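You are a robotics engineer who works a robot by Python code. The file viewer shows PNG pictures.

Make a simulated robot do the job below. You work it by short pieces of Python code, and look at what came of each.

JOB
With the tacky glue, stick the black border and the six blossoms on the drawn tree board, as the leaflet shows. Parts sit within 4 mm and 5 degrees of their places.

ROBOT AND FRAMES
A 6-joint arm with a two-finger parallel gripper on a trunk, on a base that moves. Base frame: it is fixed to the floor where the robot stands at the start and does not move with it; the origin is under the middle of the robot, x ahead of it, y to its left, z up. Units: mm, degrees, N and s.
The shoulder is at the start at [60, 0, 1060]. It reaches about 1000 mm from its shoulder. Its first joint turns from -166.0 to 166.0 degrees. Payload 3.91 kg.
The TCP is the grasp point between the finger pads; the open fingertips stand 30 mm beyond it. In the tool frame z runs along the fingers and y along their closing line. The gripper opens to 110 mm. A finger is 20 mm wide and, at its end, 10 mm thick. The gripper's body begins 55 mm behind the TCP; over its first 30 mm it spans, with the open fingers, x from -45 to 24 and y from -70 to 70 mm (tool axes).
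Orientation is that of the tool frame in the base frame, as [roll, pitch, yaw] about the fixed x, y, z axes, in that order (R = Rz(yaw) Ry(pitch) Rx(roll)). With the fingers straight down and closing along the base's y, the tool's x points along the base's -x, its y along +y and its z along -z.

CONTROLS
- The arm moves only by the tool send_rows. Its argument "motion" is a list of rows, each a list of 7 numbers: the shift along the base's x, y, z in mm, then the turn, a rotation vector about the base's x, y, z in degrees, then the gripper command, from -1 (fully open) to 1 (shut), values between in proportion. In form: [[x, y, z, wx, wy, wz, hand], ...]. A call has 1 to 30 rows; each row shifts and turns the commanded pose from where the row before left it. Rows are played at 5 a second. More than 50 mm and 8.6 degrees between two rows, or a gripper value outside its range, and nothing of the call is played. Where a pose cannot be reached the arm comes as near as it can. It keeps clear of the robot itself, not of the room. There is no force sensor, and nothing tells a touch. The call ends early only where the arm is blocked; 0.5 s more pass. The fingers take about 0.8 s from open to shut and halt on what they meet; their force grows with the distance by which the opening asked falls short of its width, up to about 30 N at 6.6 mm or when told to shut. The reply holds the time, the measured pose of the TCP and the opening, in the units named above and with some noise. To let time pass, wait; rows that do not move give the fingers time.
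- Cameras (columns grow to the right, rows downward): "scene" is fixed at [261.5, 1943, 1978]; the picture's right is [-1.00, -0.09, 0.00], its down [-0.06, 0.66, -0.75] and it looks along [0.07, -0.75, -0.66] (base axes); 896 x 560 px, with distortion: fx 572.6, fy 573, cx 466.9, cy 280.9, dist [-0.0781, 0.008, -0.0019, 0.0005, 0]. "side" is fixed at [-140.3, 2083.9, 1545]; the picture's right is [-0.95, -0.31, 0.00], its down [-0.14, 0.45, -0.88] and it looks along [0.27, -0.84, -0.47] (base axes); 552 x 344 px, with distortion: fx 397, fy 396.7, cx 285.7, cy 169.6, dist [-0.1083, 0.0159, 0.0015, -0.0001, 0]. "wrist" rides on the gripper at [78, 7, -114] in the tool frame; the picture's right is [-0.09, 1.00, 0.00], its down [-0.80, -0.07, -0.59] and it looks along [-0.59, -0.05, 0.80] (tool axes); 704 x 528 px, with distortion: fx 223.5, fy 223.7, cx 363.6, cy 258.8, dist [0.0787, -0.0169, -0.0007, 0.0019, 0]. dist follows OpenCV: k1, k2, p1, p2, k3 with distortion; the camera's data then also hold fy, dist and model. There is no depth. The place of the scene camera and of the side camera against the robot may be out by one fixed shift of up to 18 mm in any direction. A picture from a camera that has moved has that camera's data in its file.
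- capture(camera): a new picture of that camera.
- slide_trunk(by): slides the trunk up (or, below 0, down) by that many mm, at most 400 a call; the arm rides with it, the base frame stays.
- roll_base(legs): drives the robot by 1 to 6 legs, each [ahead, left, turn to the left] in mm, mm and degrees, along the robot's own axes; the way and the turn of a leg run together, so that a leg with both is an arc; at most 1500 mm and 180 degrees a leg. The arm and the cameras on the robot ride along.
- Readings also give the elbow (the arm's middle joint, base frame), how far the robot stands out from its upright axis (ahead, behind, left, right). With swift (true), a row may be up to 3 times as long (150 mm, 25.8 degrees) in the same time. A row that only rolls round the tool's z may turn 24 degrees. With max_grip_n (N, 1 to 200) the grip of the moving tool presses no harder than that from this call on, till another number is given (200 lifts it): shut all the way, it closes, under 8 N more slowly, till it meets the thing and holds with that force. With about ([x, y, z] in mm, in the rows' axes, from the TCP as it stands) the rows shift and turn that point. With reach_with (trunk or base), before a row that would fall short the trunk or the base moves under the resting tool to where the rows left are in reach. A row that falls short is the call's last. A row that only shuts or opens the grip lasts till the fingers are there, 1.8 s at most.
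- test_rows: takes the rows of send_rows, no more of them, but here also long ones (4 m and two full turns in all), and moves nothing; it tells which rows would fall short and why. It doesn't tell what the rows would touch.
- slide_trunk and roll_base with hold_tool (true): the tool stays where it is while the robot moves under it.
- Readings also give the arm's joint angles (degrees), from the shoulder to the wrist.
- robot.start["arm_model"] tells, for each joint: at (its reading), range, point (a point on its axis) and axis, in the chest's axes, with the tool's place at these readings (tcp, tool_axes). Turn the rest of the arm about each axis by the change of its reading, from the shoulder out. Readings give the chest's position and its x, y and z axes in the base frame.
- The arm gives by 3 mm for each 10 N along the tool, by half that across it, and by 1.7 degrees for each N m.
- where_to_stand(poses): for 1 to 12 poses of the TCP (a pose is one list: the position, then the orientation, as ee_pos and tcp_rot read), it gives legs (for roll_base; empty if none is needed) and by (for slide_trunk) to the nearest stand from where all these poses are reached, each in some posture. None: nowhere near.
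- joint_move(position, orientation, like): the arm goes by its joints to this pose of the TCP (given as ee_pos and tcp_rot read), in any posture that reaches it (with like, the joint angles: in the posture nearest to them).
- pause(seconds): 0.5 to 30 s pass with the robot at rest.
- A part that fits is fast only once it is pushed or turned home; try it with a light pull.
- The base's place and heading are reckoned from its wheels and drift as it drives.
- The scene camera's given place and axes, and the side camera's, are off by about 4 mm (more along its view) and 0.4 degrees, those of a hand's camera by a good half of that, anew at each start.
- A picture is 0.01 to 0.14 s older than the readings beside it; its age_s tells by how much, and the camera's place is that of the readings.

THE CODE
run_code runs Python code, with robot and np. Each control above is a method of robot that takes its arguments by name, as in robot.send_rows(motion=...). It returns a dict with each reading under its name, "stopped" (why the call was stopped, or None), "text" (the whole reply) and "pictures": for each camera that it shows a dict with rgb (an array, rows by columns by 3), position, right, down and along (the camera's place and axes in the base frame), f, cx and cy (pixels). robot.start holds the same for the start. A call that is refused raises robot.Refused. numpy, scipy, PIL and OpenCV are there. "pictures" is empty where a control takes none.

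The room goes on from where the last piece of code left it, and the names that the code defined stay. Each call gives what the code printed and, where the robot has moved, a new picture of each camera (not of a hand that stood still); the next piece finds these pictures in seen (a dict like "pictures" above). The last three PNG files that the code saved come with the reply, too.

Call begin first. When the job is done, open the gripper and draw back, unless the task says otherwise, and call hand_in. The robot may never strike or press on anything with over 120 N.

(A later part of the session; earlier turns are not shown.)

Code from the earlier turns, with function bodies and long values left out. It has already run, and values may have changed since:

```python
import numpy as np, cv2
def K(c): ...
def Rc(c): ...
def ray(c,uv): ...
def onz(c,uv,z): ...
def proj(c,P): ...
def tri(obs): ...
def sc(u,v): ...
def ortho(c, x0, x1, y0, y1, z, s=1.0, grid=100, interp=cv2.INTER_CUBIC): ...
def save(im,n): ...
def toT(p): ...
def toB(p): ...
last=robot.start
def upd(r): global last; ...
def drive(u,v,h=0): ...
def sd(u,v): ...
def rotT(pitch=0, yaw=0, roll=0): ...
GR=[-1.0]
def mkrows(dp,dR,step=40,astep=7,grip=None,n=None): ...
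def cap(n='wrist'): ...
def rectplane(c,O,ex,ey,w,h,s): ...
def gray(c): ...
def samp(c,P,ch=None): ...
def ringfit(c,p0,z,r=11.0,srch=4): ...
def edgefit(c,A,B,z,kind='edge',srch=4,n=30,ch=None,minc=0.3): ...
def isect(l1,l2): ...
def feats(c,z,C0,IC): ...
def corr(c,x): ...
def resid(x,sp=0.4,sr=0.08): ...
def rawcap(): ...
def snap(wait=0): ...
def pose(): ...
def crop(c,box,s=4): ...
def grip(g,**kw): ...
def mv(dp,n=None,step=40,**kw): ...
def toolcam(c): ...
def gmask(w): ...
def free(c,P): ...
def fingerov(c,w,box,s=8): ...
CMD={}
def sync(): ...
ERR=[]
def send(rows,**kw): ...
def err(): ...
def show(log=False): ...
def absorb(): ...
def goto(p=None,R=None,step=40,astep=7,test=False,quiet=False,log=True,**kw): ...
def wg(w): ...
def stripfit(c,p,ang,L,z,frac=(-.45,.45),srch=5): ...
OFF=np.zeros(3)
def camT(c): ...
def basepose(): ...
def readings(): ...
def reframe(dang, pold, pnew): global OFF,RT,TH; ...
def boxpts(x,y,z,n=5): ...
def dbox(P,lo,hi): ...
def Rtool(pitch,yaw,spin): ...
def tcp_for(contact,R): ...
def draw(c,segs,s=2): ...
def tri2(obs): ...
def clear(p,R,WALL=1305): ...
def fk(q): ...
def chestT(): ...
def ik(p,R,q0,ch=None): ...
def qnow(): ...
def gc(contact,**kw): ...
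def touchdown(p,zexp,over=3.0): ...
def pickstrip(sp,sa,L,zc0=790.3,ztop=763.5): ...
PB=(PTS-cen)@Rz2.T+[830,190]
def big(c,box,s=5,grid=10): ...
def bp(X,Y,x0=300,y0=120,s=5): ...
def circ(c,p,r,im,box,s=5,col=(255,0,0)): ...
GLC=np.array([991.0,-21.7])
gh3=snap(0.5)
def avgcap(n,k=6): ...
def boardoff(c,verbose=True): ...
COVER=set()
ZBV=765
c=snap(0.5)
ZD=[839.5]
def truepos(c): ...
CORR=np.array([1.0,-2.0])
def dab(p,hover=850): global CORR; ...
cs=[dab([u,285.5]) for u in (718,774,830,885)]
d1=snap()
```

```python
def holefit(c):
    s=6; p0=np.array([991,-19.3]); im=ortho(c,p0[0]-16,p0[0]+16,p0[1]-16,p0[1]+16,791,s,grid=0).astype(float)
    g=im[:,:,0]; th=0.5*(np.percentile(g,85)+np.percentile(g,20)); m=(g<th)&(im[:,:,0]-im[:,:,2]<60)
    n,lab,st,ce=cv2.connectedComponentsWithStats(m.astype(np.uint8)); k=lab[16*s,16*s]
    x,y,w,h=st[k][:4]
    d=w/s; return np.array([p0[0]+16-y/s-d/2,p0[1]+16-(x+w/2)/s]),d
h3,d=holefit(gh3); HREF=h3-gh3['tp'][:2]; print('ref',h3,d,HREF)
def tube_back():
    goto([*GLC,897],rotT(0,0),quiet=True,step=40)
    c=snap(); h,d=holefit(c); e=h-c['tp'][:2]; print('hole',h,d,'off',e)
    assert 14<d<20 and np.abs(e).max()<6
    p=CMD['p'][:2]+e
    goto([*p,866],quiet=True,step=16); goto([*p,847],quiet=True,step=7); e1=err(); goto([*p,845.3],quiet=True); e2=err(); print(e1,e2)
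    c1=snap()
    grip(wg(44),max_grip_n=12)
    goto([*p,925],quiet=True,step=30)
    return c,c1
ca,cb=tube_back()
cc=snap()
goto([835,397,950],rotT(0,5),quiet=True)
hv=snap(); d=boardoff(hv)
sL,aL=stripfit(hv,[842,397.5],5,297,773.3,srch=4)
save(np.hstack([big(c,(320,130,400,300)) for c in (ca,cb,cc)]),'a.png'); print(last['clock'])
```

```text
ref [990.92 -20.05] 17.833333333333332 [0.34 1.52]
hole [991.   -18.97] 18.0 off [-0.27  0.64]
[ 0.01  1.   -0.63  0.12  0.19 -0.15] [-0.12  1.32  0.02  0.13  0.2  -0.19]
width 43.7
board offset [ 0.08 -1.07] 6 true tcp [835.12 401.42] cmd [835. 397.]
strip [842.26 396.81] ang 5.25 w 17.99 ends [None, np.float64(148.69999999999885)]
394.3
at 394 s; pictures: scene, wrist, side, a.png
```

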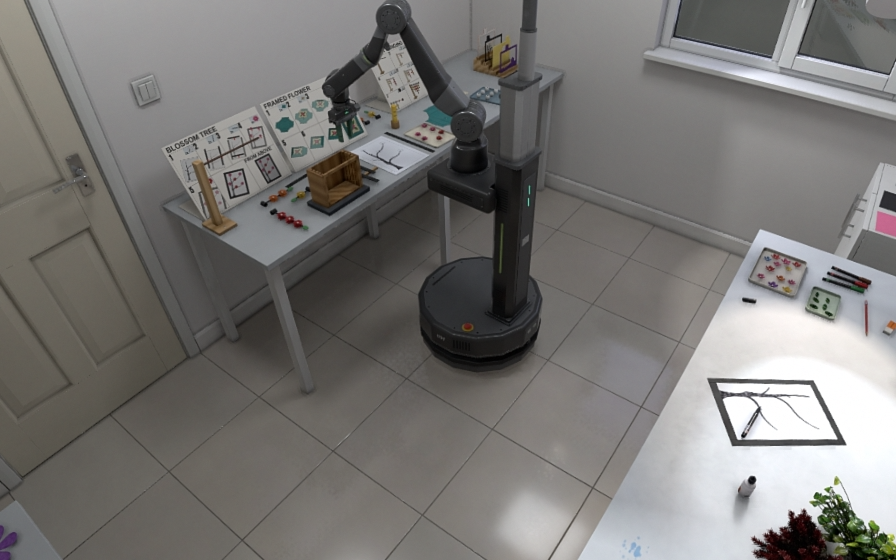

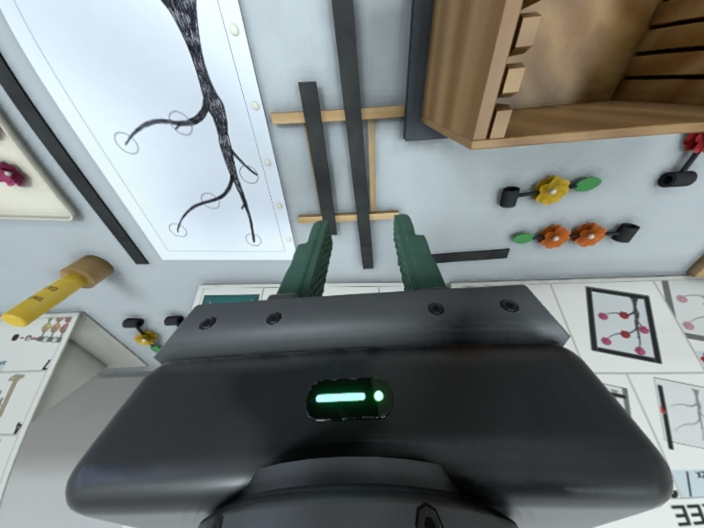

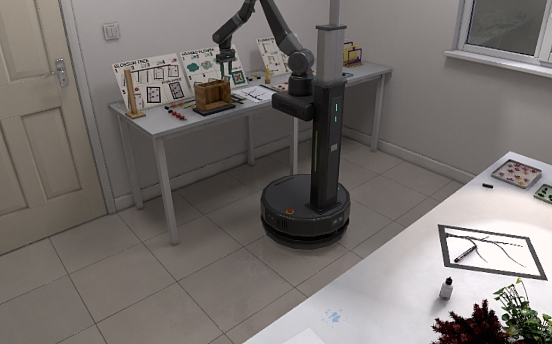

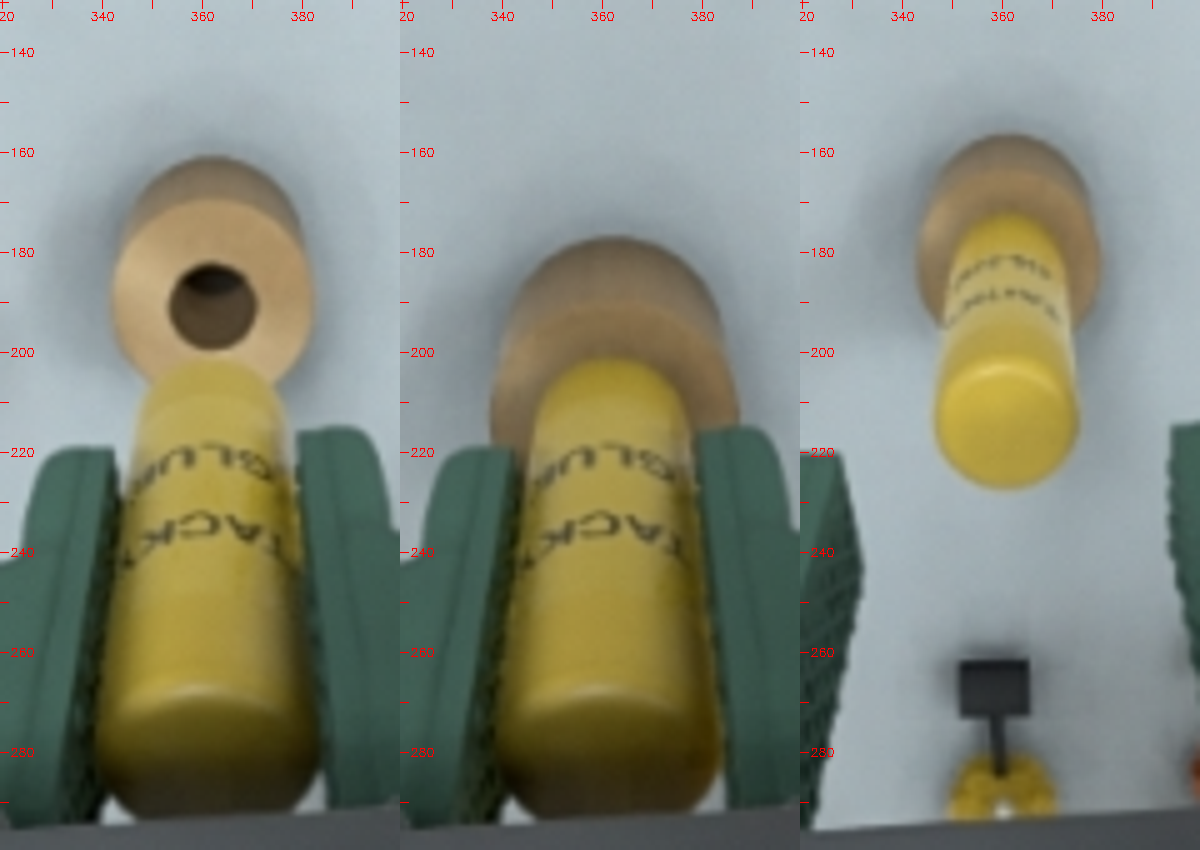

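```python
def bsnap(wait=0):
    c=snap(wait); d=boardoff(c,False)
    if d is not None:
        c['position']=c['position']-np.r_[d,0]; c['tp']=c['tp']-np.r_[d,0]; c['d']=d
    else: c['d']=None
    return c
def pick_rack(sp,sa,L,ztrue=799.8):
    GR[0]=wg(31); ez=[]
    p=sp+np.array([0,-2.5])
    goto([*p,850],rotT(0,sa),quiet=True,step=35); ez.append(err()[2])
    goto([*p,816],quiet=True,step=17); ez.append(err()[2])
    c=bsnap(); s2,a2=stripfit(c,sp,sa,L,773.3,frac=(-.35,.35),srch=4)
    t=np.array([np.cos(np.radians(a2)),np.sin(np.radians(a2))]); s2=s2-t*((s2-sp)@t)
    p=p+s2-c['tp'][:2]
    goto([*p,807],rotT(0,a2),quiet=True,step=9); ez.append(err()[2])
    z=ztrue-np.mean(ez); goto([*p,z],quiet=True,step=4); print('ez',ez,err())
    grip(1,max_grip_n=12)
    c=bsnap(); off=(s2-c['tp'][:2])@t; print('true tcp',c['tp'],'strip centre',s2,'along offset',off)
    goto([*p,z+8],quiet=True,step=8); goto([*p,835],quiet=True,step=15)
    return off,c
offL,c0=pick_rack(sL-d,aL,297)
def inhand(c,L):
    # pose of the held strip in the picture
    z=c['tp'][2]-27.3; R=c['tR']; a=np.degrees(np.arctan2(-R[1,0],-R[0,0]))
    m=c.get('mask'); c['mask']=gmask(c['w'])
    s,a2=stripfit(c,c['tp'][:2],a,L,z,frac=(-.36,-.06) if L>200 else (-.47,-.1),srch=3)
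    return s,a2
goto([830-offL,285,815],rotT(0,0),quiet=True,step=30)
goto([830-offL,285,802],quiet=True,step=7)
c=bsnap(0.5); print(c['tp'],c['d'],err()); inhand(c,297)
save(np.hstack([crop(c0,(280,0,440,300),3),crop(c,(280,0,440,300),3)]),'a.png'); print(last['clock'])
```

```text
strip [842.23 397.31] ang 5.32 w 18.10 ends [None, None]
ez [np.float64(-0.3048382768860165), np.float64(-0.36194664804929744), np.float64(0.3989112332812965)] [-0.89  2.32  0.08  0.11  0.12  0.11]
width 17.3
true tcp [842.79 398.58 800.74] strip centre [842.23 397.31] along offset -0.6746943753347656
[830.1  286.7  804.03] [-0.05  0.1 ] [-0.26  1.81  2.07 -0.01 -0.01  0.09]
strip [830.1  287.24] ang 0.18 w 18.06 ends [None, None]
404.0
at 404 s; pictures: scene, wrist, side, a.png
```

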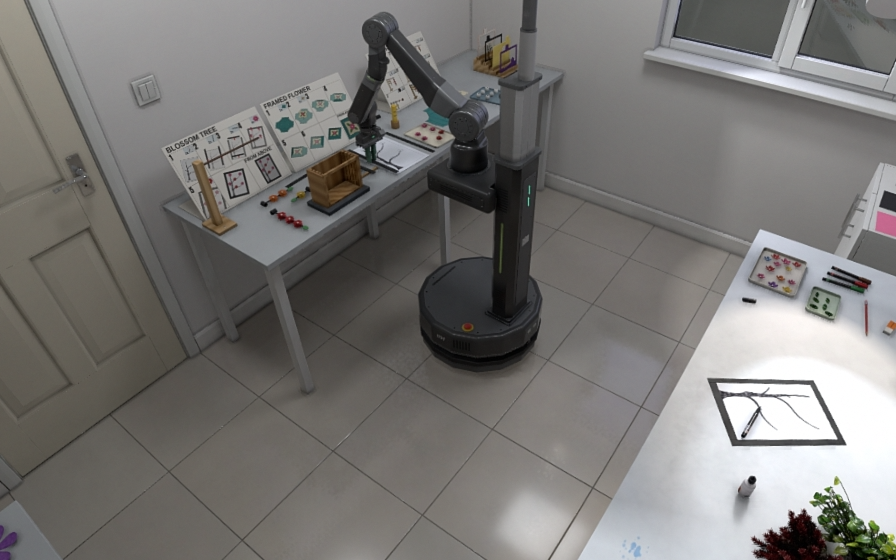

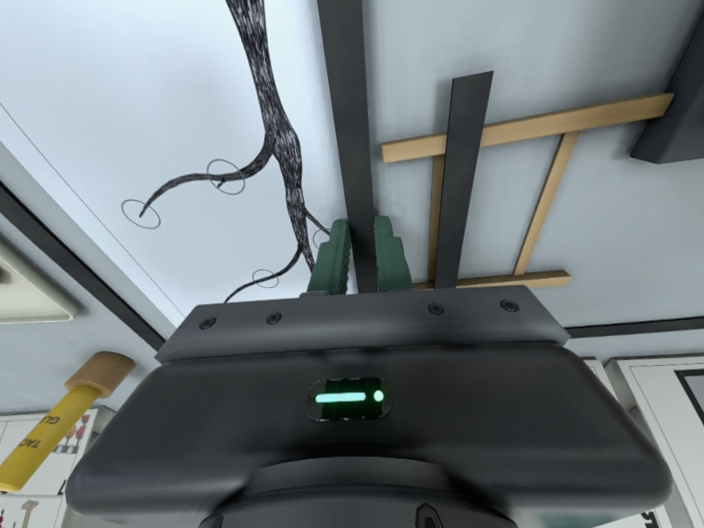

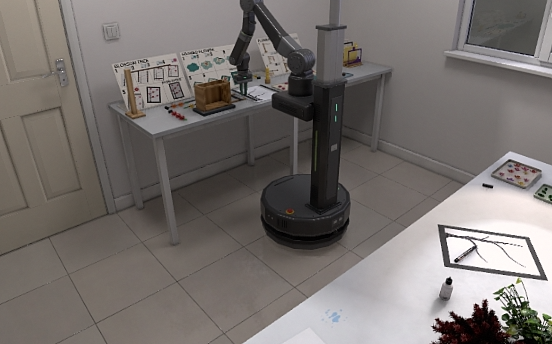

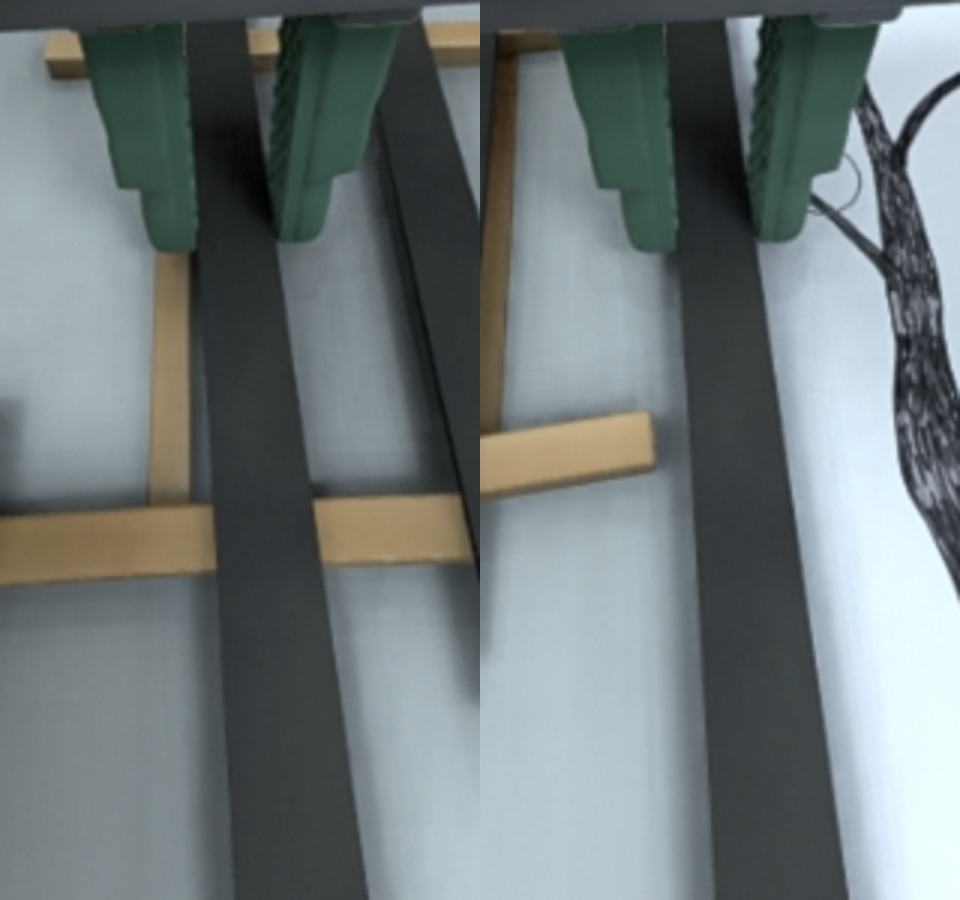

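```python
p=CMD['p'][:2]+[0.4,-0.2]
goto([*p,797],rotT(0,-0.15),quiet=True,step=5)
c=bsnap(); print(c['tp'],err()); inhand(c,297)
for z in (794,792,790.5):
    goto([*p,z],log=False)
c1=bsnap(3.0); print(c1['tp']); inhand(c1,297)
goto([*p,792.5],log=False,quiet=True)
grip(wg(29))
goto([*p,830],quiet=True,step=15)
goto([820,250,960],rotT(0,0),quiet=True)
c=bsnap(); stripfit(c,[830,287],0,297,766.5,srch=4)
save(ortho(c,660,1000,60,340,766,3,grid=0),'a.png'); print(last['clock'])
```

```text
[830.33 286.25 797.49] [-0.76  2.16  0.2  -0.05 -0.03  0.26]
strip [830.33 286.75] ang 0.24 w 18.05 ends [None, None]
t 406.0 cmd [831.07 284.8  794.  ] yaw -0.2 err [-0.93  2.17  0.06 -0.03 -0.01  0.25] w 17.3 J [-16.5, 56.5, 0.0, 94.5, 0.1, 28.9, 17.6]
t 406.3 cmd [831.07 284.8  792.  ] yaw -0.2 err [-0.96  2.2   2.03 -0.02 -0.02  0.25] w 17.3 J [-16.5, 56.6, 0.0, 94.5, 0.1, 28.8, 17.6]
t 406.7 cmd [831.07 284.8  790.5 ] yaw -0.2 err [-0.78  1.66  2.9   0.02 -0.04  0.24] w 17.4 J [-16.5, 56.7, 0.0, 94.4, 0.1, 28.8, 17.5]
[829.8  286.13 793.02]
strip [829.8  286.56] ang 0.19 w 18.17 ends [None, None]
width 29.3
strip [830.   286.49] ang 0.24 w 17.92 ends [None, None]
413.4
at 413 s; pictures: scene, wrist, side, a.png
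```

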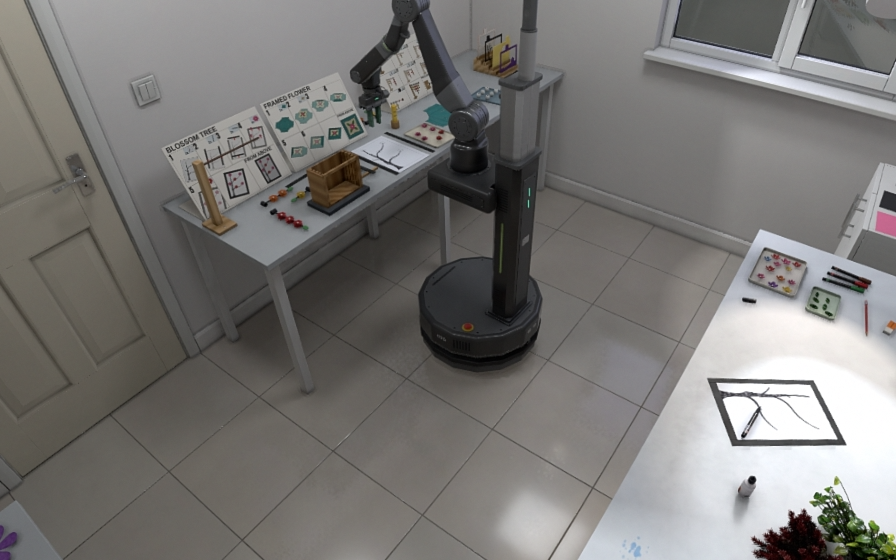

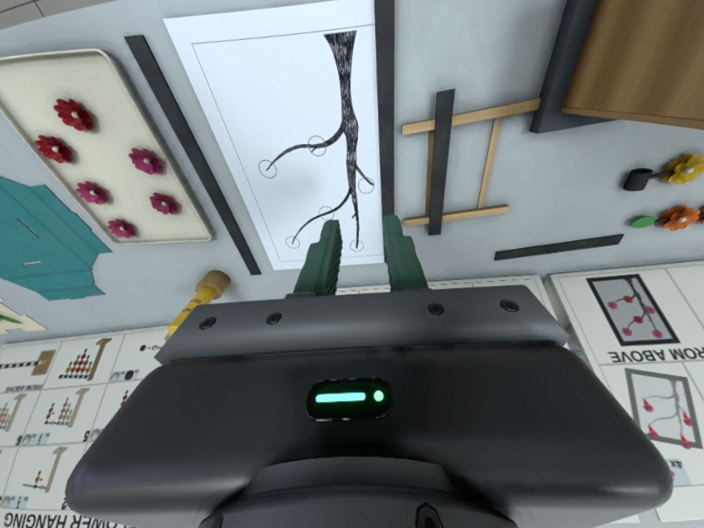

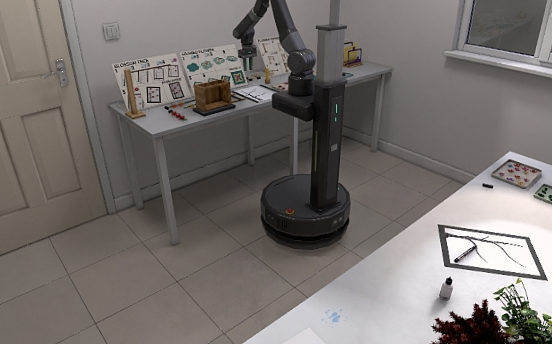

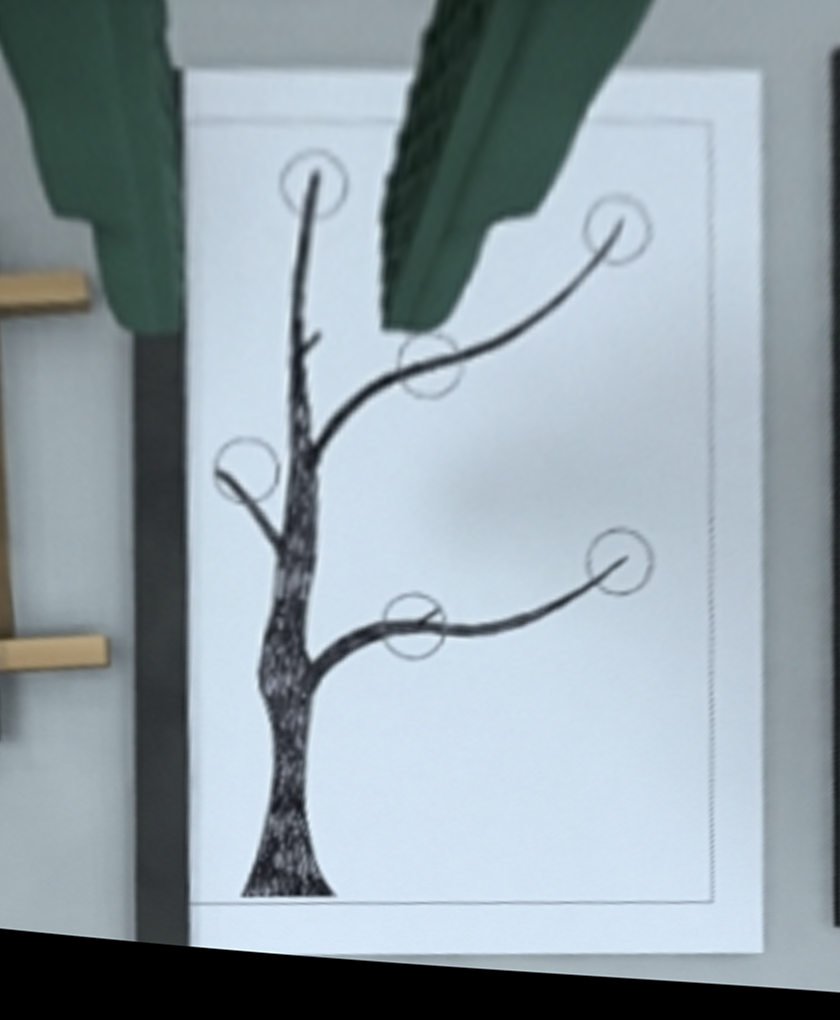

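```python
def press(p,zc,yaw=0,hold=2.0,corr_=(0.5,-1.8),depth=3.3,up=12):
    q=np.array(p,float)+corr_
    goto([*q,zc+up],rotT(0,yaw),quiet=True,step=35); e0=err()[2]
    goto([*q,zc+2],quiet=True,step=10); e1=err()[2]
    goto([*q,zc-depth-(e0+e1)/2],quiet=True,step=3)
    upd(robot.pause(seconds=hold)); e=err(); print('press',p,'free err %.1f %.1f'%(e0,e1),'true z %.1f'%(CMD['p'][2]+e[2]),'err',e[:3],'t',last['clock'])
    goto([*q,zc+up],quiet=True,step=15)
GR[0]=1
goto([830,285,840],quiet=True,max_grip_n=20)
for u in (830,939,885,774,720): press([u,286.5],795.4,hold=2.0)
goto([800,286,880],quiet=True); grip(wg(90))
c=bsnap(); 
goto([790,270,960],quiet=True); c=bsnap();  stripfit(c,[830,287],0,297,766.5,srch=4)
save(ortho(c,660,1000,60,340,766,3,grid=0),'a.png'); print(last['clock'])
```

```text
press [830, 286.5] free err -2.2 -1.3 true z 795.1 err [-0.08  3.24  1.3 ] t 418.6
press [939, 286.5] free err -0.3 0.1 true z 795.1 err [-0.62  2.32  2.91] t 423.6
press [885, 286.5] free err -1.3 -1.0 true z 795.5 err [1.22 2.38 2.27] t 428.7
press [774, 286.5] free err -0.6 -0.6 true z 796.0 err [0.12 2.99 3.23] t 433.6
press [720, 286.5] free err -0.6 -0.1 true z 795.7 err [0.5  2.5  3.25] t 438.2
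width 90.0
strip [828.7  286.82] ang 0.11 w 17.93 ends [np.float64(-149.29999999999882), np.float64(146.69999999999897)]
442.3
at 442 s; pictures: scene, wrist, side, a.png
```

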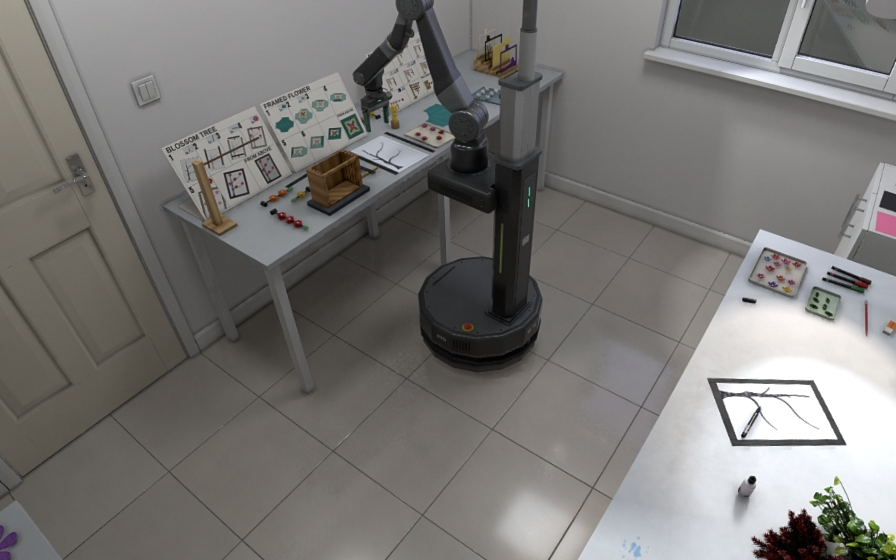

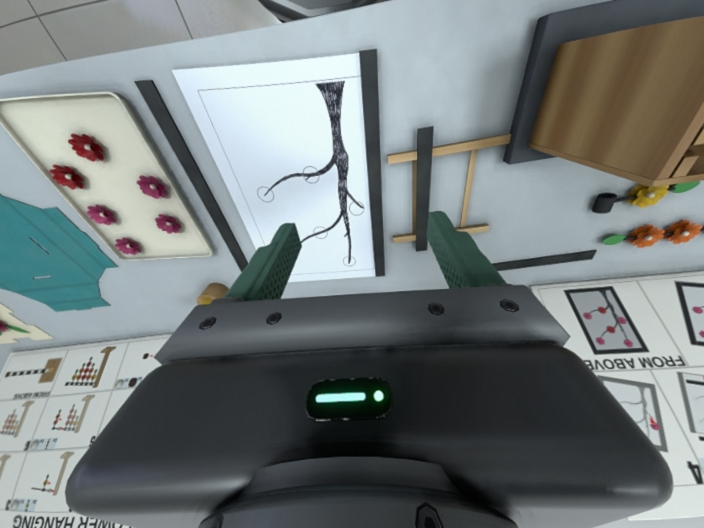

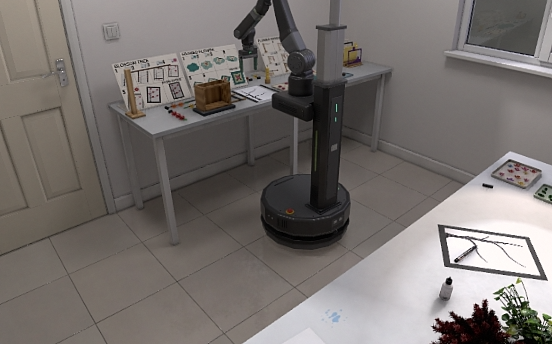

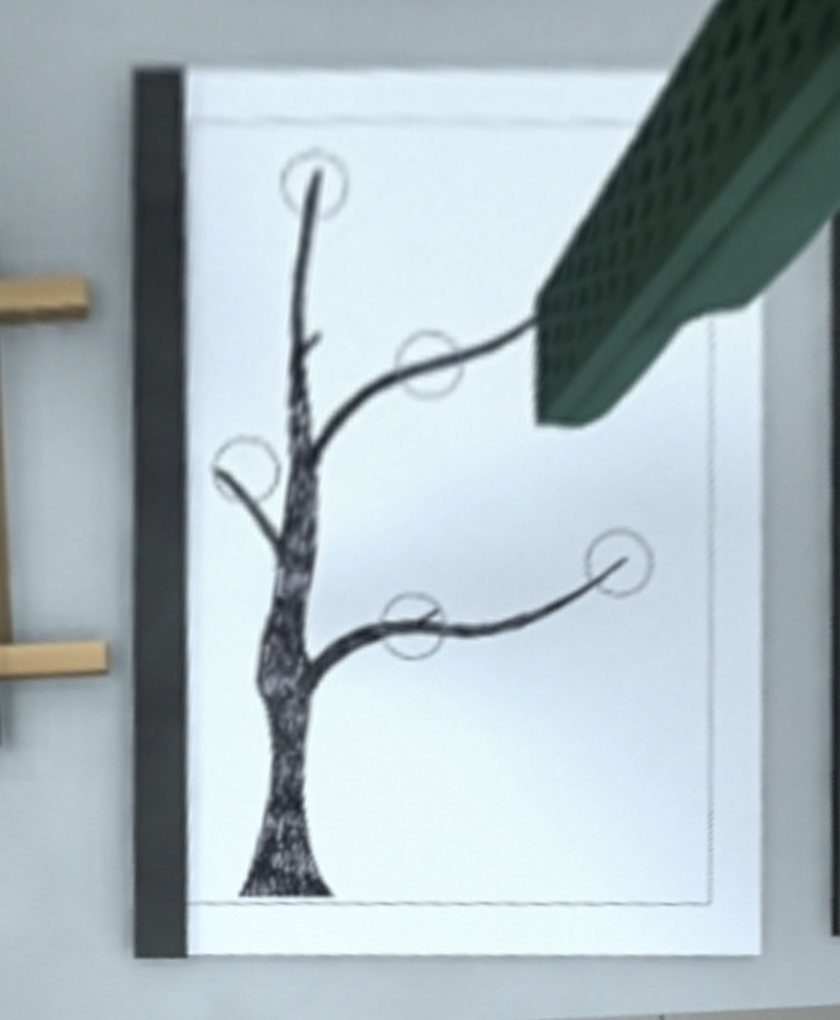

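```python
upd(robot.pause(seconds=30))
grip(wg(28),max_grip_n=20)
goto([745,285,830],quiet=True); goto([745,285,805],quiet=True,step=12)
c=bsnap(); e=286.6+0.0-0.4-c['tp'][1]; print(c['tp'],c['d'])
p=CMD['p'][:2]+[0,e]
goto([*p,794.6],step=5,log=False)
grip(1,max_grip_n=2)
t0=snap(0.5)
goto([p[0]+2.5,p[1],794.6],step=1,log=False)
t1=snap(0.5)
box=(250,40,480,230)
save(np.hstack([big(c,box,3) for c in (t0,t1)]),'a.png')
dif=np.clip(128+2*(t1['rgb'].astype(int)-t0['rgb']),0,255).astype(np.uint8); save(cv2.resize(dif,None,fx=2,fy=2),'b.png')
```

```text
width 30.3
[745.58 284.35 803.71] None
t 477.8 cmd [745.   286.85 794.6 ] yaw -0.0 err [ 0.79  0.82 -0.48  0.05 -0.01 -0.07] w 28.1 J [-20.4, 53.2, 0.0, 108.7, 0.3, 17.9, 21.5]
width 17.8
t 481.1 cmd [747.5  286.85 794.6 ] yaw -0.0 err [ 0.41  1.56  0.35 -0.11  0.25 -0.07] w 17.8 J [-20.5, 53.2, 0.0, 108.2, 0.2, 18.7, 21.7]
at 482 s; pictures: scene, wrist, side, a.png, b.png
```

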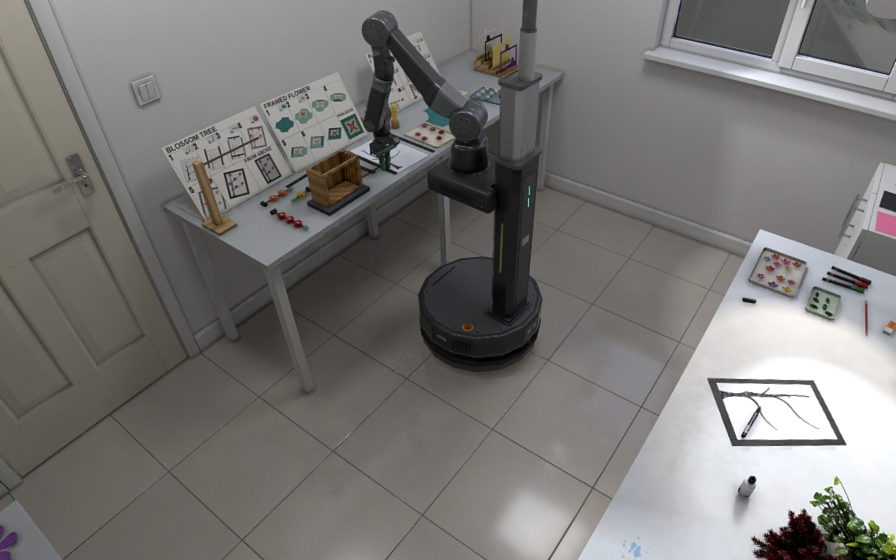

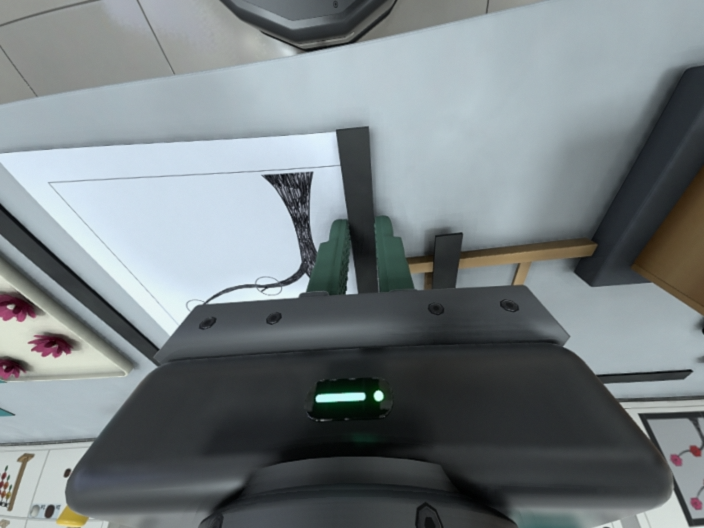

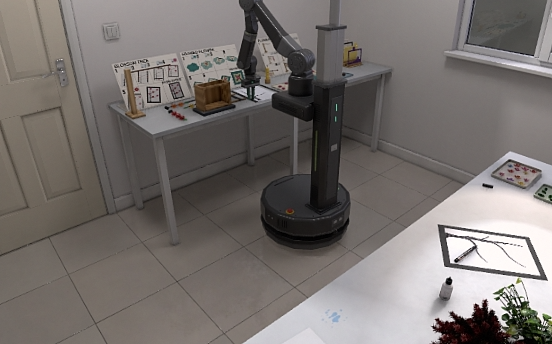

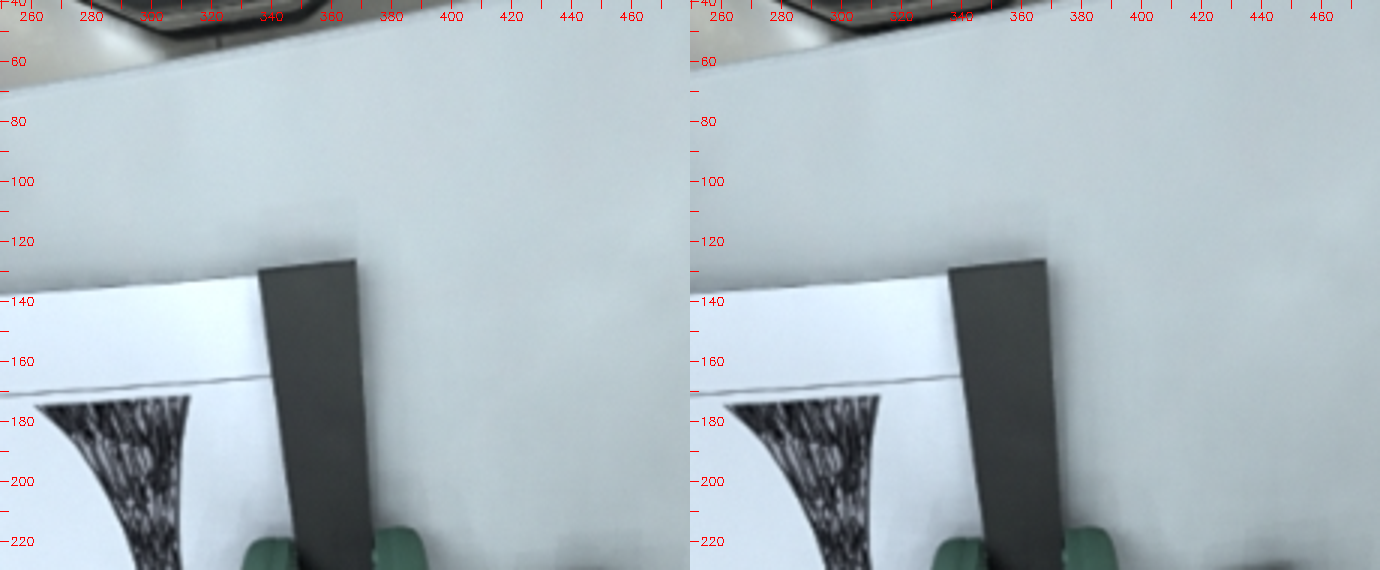

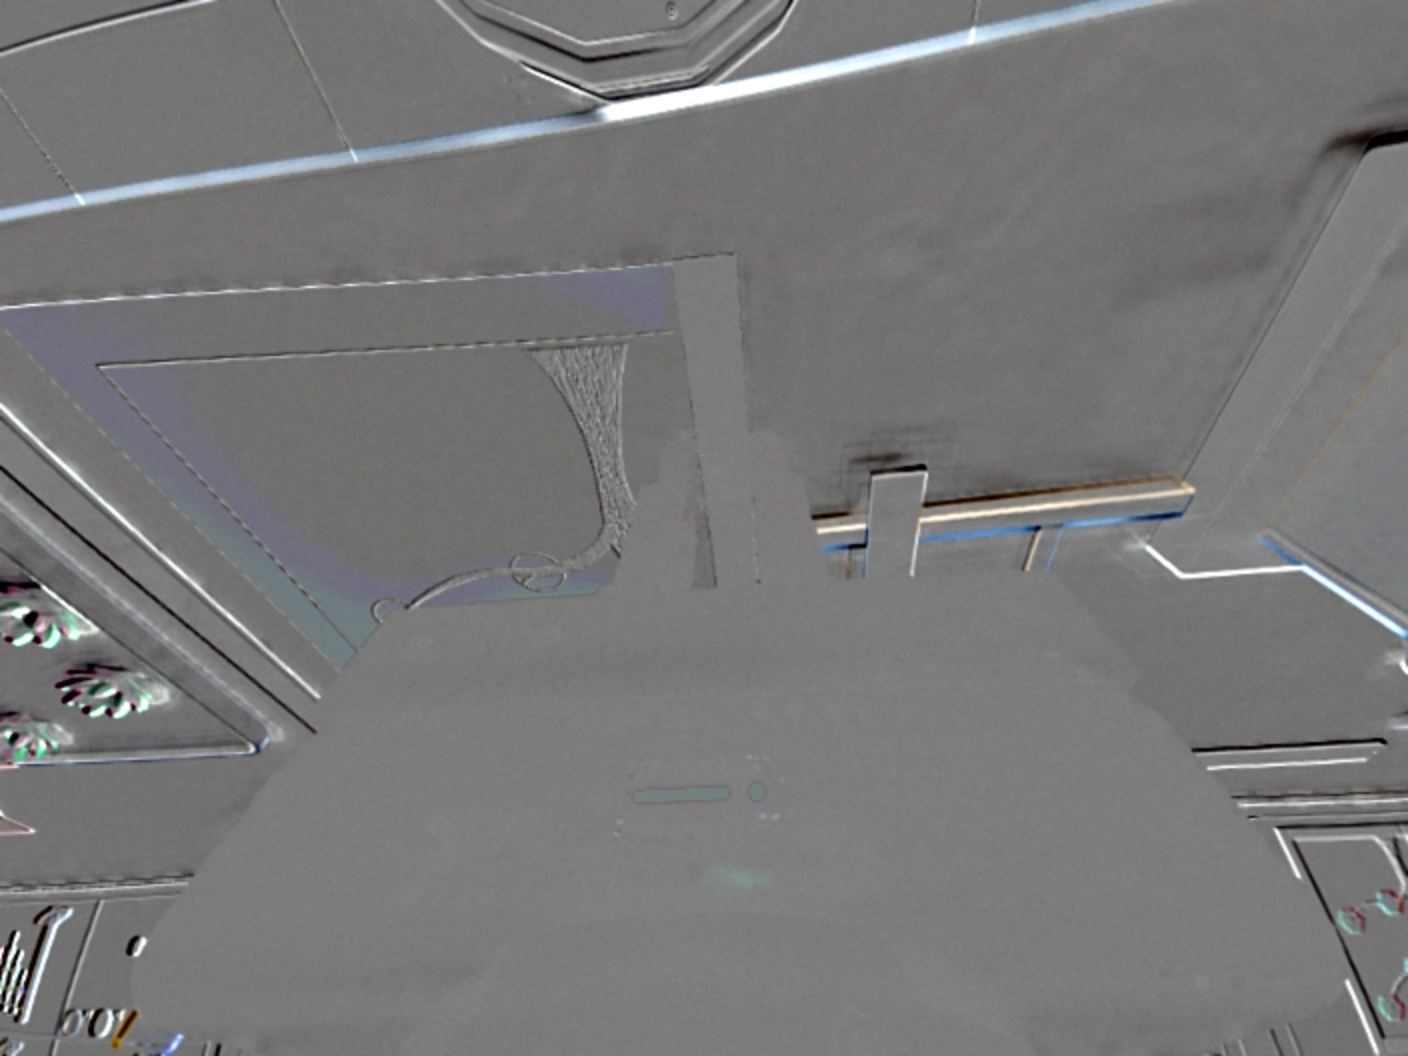

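```python
goto([p[0],p[1]-0.5,794.6],step=1,log=False)
grip(wg(30),max_grip_n=20)
goto([p[0],p[1],830],quiet=True,step=15)
GR[0]=wg(100)
def measure_board(poses=(([830,200,900],0),([790,190,890],0),([870,180,890],0),([830,190,880],30),([830,190,880],-30))):
    A=[];B=[];cs=[]
    for q,yaw in poses:
        goto(q,rotT(0,yaw),quiet=True); c=snap(0.5); cs.append(c); ERR.append(err())
        for i in range(6):
            if i in COVER: continue
            r=ringfit(c,PB[i],ZBV)
            if r is not None: A.append(PB[i]);B.append(r[:2])
    A=np.array(A);B=np.array(B); a=A-A.mean(0); b=B-B.mean(0)
    ang=np.arctan2((a[:,0]*b[:,1]-a[:,1]*b[:,0]).sum(),(a*b).sum()); Rr=np.array([[np.cos(ang),-np.sin(ang)],[np.sin(ang),np.cos(ang)]])
    cen=B.mean(0)+Rr@(np.array([830,190])-A.mean(0)); print('board centre',cen,'ang',np.degrees(ang),len(A)); return cen,np.degrees(ang),cs
ERR.clear()
cen,ang,cs=measure_board()
for c in cs[:3]:
    l=edgefit(c,[720,102.4],[950,102.4],765,'line'); print('inner right line',None if l is None else (l[0],l[1][1]*57.3))
print(np.mean(ERR,0))
```

```text
t 482.7 cmd [745.   286.35 794.6 ] yaw -0.0 err [ 0.53  1.7  -0.35 -0.01  0.17  0.02] w 17.8 J [-20.5, 53.2, 0.0, 108.5, 0.2, 18.4, 21.7]
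width 29.7
board centre [833.62 190.88] ang -0.255759586668818 26
inner right line (array([798.91, 102.18, 765.  ]), np.float64(-0.135442473844312))
inner right line (array([815.57, 104.83, 765.  ]), np.float64(-0.15414249694145613))
inner right line (array([846.9 , 103.21, 765.  ]), np.float64(-0.23156230911259373))
[ 0.2   1.21 -0.29  0.15  0.11 -0.02]
at 494 s; pictures: scene, wrist, side
```

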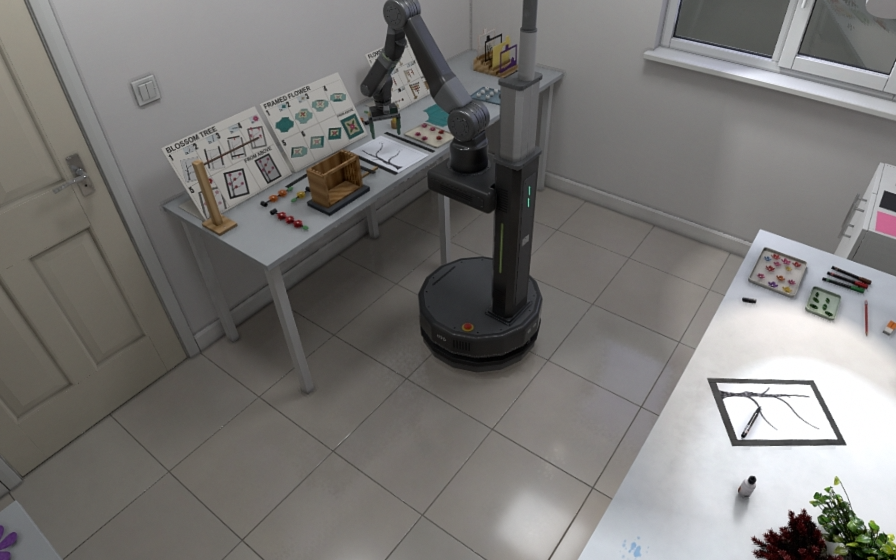

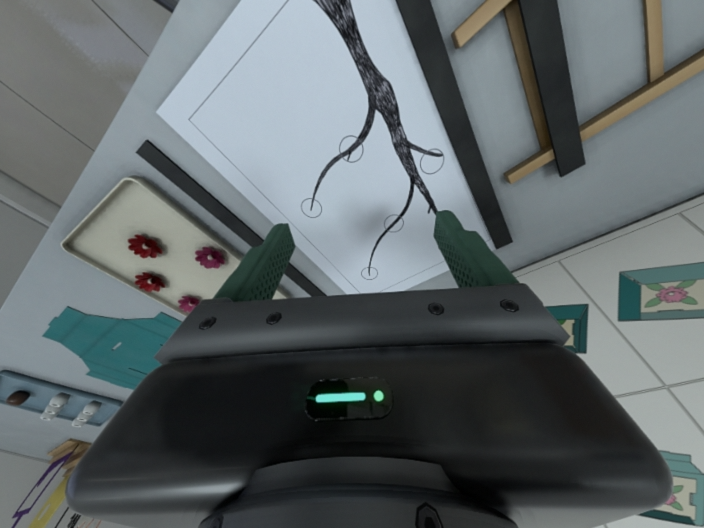

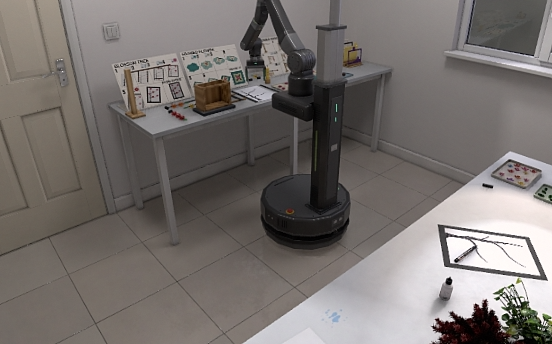

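```python
def reframe2(ang,cen):
    global GLC,GH
    gb_=toB(np.r_[GLC,0]-OFF); hb=toB(np.r_[GH,0]-OFF)
    reframe(ang,cen,[830,190]); GLC=(toT(gb_)+OFF)[:2]; GH=(toT(hb)+OFF)[:2]
GH=np.array([991,-19.3])
reframe2(-0.22,cen)
cen,ang,cs=measure_board((([830,200,900],0),([790,190,890],0),([870,180,890],0)))
goto([800,75,975],rotT(0,0),quiet=True); c=bsnap(0.5); print(c['d'])
save(ortho(c,650,1030,-150,330,763.3,2.5,grid=50),'a.png'); vR=c
goto([830,340,900],rotT(0,0),quiet=True); c=bsnap(0.5); print(c['d']); sS1=stripfit(c,[835,350],2.7,173,773.3)
goto([900,480,980],rotT(0,0),quiet=True); c=bsnap(0.5); print(c['d']); 
save(ortho(c,750,1100,300,750,763.3,2.5,grid=50),'b.png'); vS=c
```

```text
board centre [830.13 190.05] ang 0.05074376985293176 16
[-0.69  0.09]
[ 1.74 -0.78]
strip [835.03 350.35] ang 2.98 w 19.91 ends [np.float64(-87.19999999999882), np.float64(87.29999999999882)]
[-0.06  1.85]
at 506 s; pictures: scene, wrist, side, a.png, b.png
```

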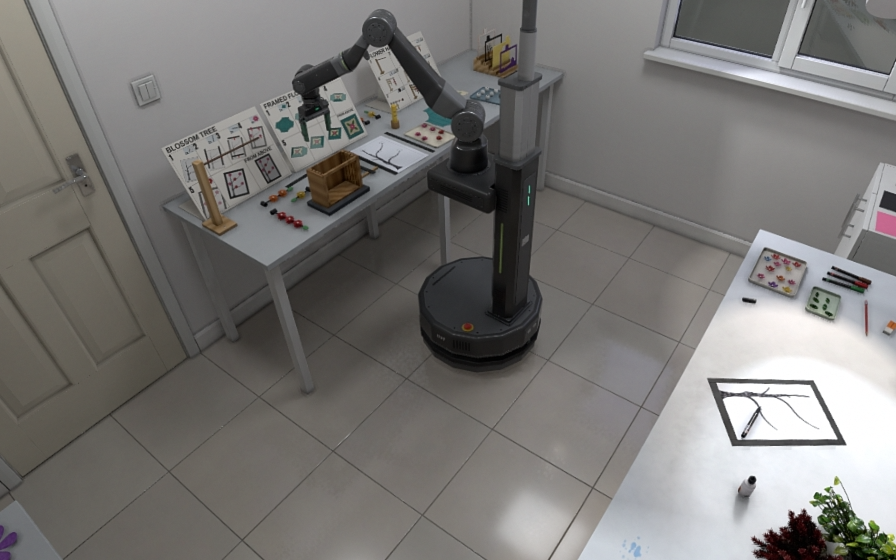

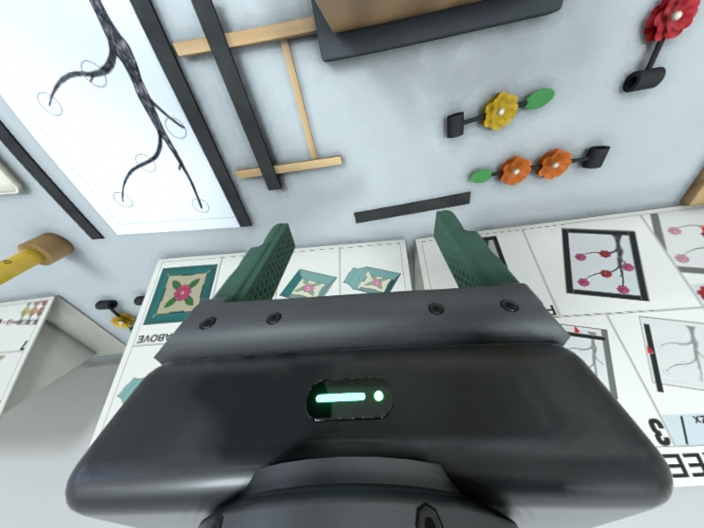

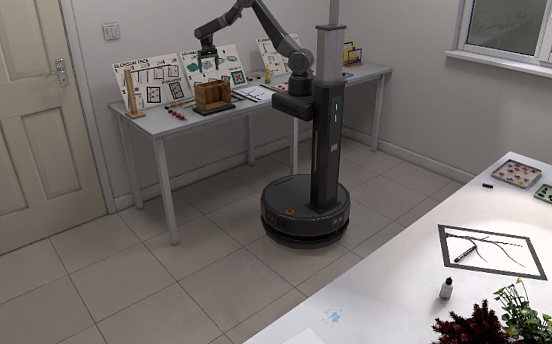

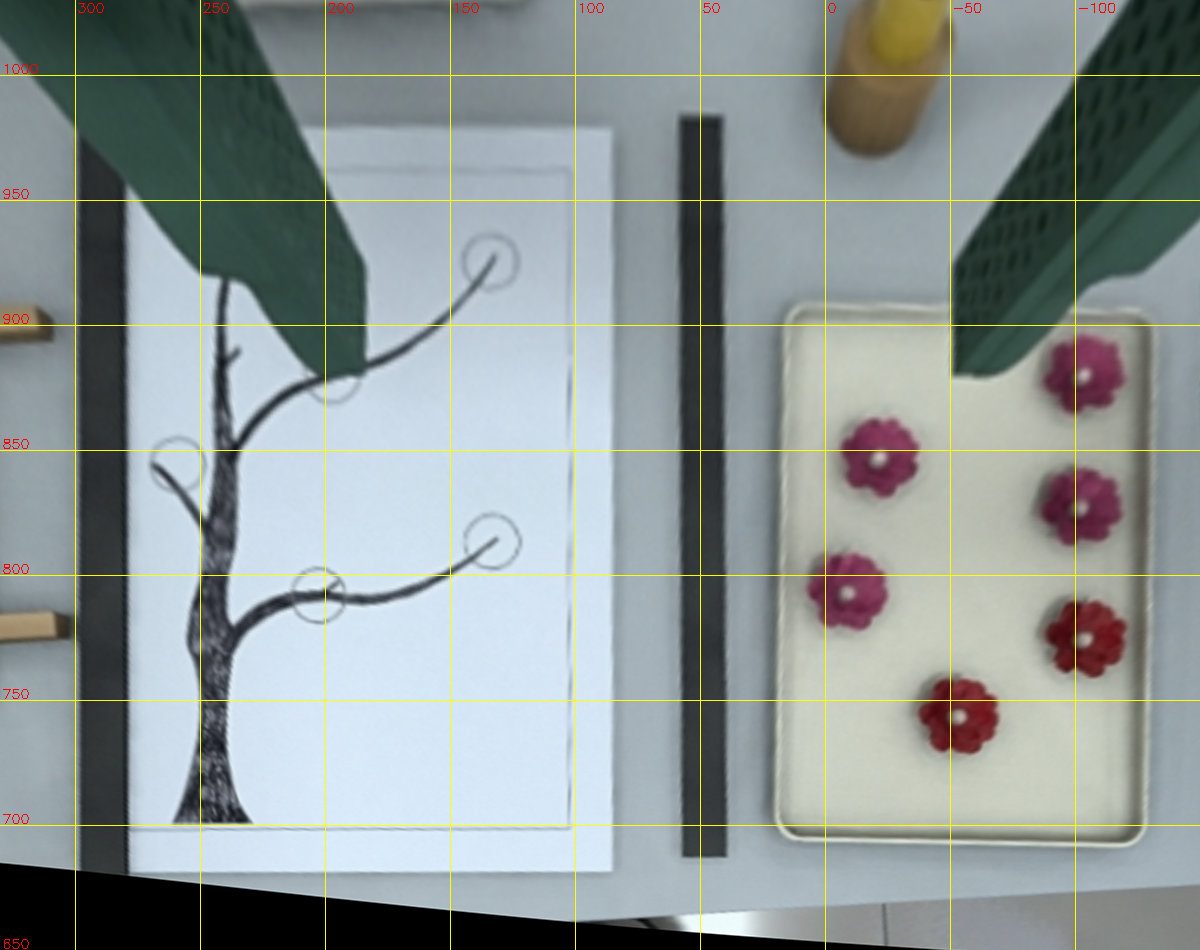

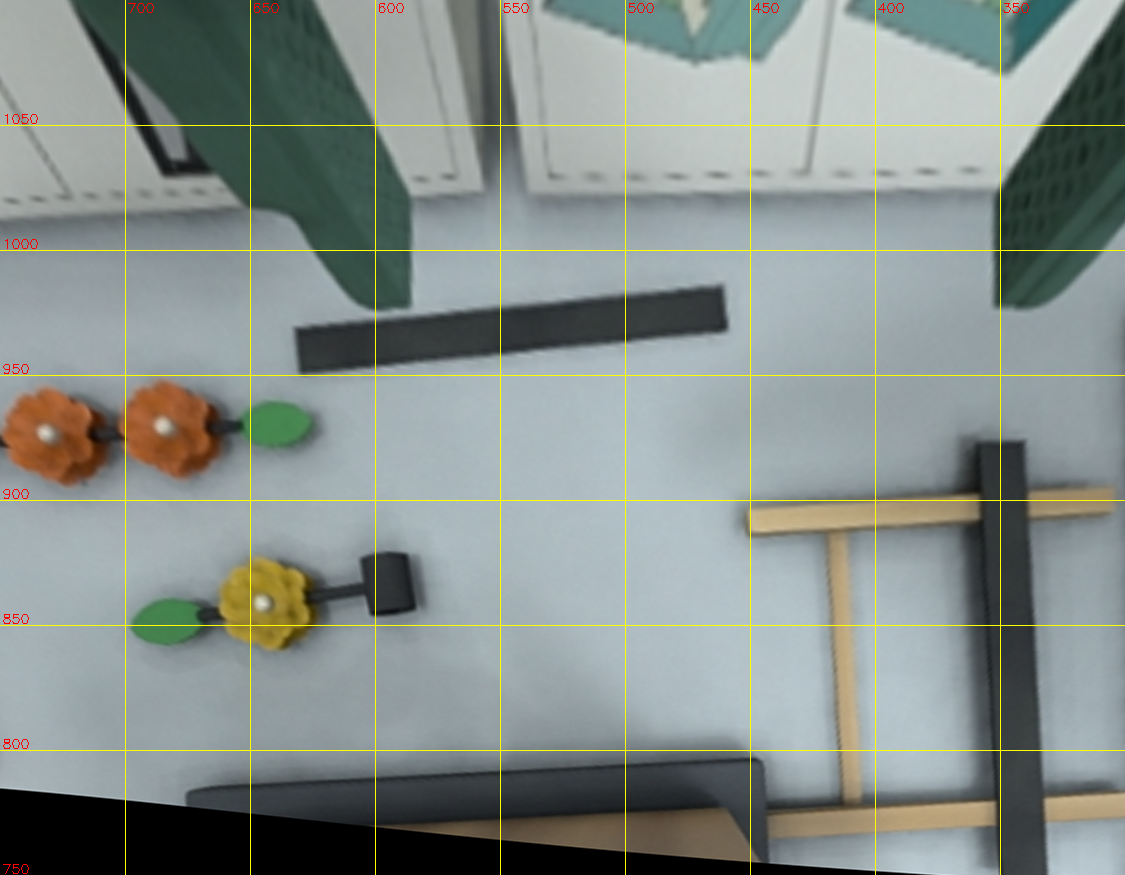

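```python
sR=stripfit(vR,[835.5,48.7],0.15,296.5,763.3,srch=4)
sS2=stripfit(vS,[968,546],-84.3,173,763.3,srch=4)
def tube_pick():
    global GLC
    GR[0]=wg(44)
    if CMD['p'][2]<915: goto([*CMD['p'][:2],925],quiet=True,max_grip_n=20)
    goto([*GLC,925],rotT(0,0),quiet=True,max_grip_n=20); es=[]
    if abs(last['width']-44)>3: grip(wg(44))
    goto([*GLC,880],quiet=True,step=23); es.append(err()[:3])
    goto([*GLC,860],quiet=True,step=20); es.append(err()[:3])
    e=np.mean(es,0); p=GH-e[:2]
    goto([*p,845-e[2]],quiet=True,step=15); c=snap(); zt=(c['tp'][2]+845)/2
    grip(1,max_grip_n=4); c1=snap()
    goto([*p,856],quiet=True,step=6); goto([*p,895],quiet=True,step=14)
    print('tube picked',p,'true',c['tp'],'w',last['width']); GLC=p
    return zt,c,c1
def holefit(c):
    s=6; p0=GH; im=ortho(c,p0[0]-16,p0[0]+16,p0[1]-16,p0[1]+16,791,s,grid=0).astype(float)
    g=im[:,:,0]; th=0.5*(np.percentile(g,85)+np.percentile(g,20)); m=(g<th)&(im[:,:,0]-im[:,:,2]<60)
    n,lab,st,ce=cv2.connectedComponentsWithStats(m.astype(np.uint8)); k=lab[16*s,16*s]
    x,y,w,h=st[k][:4]
    d=w/s; return np.array([p0[0]+16-y/s-d/2,p0[1]+16-(x+w/2)/s]),d
def blob(c):
    a=c['rgb'][198:201,358:365].astype(float).mean((0,1)); b=c['rgb'][188:192,358:365].astype(float).mean((0,1))
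    return (a[0]-a[2])-(b[0]-b[2])
def dab(p,ztrue,hover=850):
    global CORR
    p=np.array(p,float)
    goto([*(p+CORR),hover],rotT(0,0),quiet=True,step=35)
    c=snap(); e=p-truepos(c); ez=np.clip((err()[2]-0.7)/2,-2,1)
    if np.abs(e).max()>0.8: CORR=CORR+np.clip(e,-4,4)*0.8
    goto([*(p+CORR),ztrue-ez],quiet=True,step=6)
    send([[0,0,0,0,0,0,GR[0]]])
    c=snap(); print('dab',p,'true',truepos(c),'z',c['tp'][2].round(1),'blob %.0f'%blob(c),'t',last['clock'])
    goto([*(p+CORR),hover],quiet=True,step=12)
    return c
zt,ta,tb=tube_pick()
goto([940,94,875],quiet=True)
CORR=np.array([0.5,-1.0])
cs=[dab([u,93.7],zt-5.8) for u in (945,888,830,772,715)]
goto([830,130,960],quiet=True); d1=bsnap()
save(np.vstack([np.hstack([big(c,(345,185,375,215),8) for c in cs]),np.hstack([big(ta,(300,160,420,280),5),big(tb,(300,160,420,280),5)])]),'b.png')
save(ortho(d1,670,990,30,330,765,3,grid=0),'a.png')
```

```text
strip [835.85  49.08] ang 0.26 w 17.78 ends [np.float64(-148.24999999999886), np.float64(148.94999999999882)]
strip [968.27 545.62] ang -84.31 w 18.63 ends [np.float64(-85.7999999999989), np.float64(86.59999999999886)]
width 23.8
tube picked [986.94 -21.04] true [988.96 -20.33 845.55] w 23.8
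dab [945.   93.7] true [945.68  94.3 ] z 840.1 blob 49 t 518.8
dab [888.   93.7] true [887.86  92.66] z 841.0 blob 48 t 521.6
dab [830.   93.7] true [830.51  93.07] z 840.0 blob 47 t 525.0
dab [772.   93.7] true [773.28  94.45] z 839.4 blob 49 t 527.5
dab [715.   93.7] true [714.72  93.65] z 841.9 blob 56 t 530.0
at 533 s; pictures: scene, wrist, side, b.png, a.png
```

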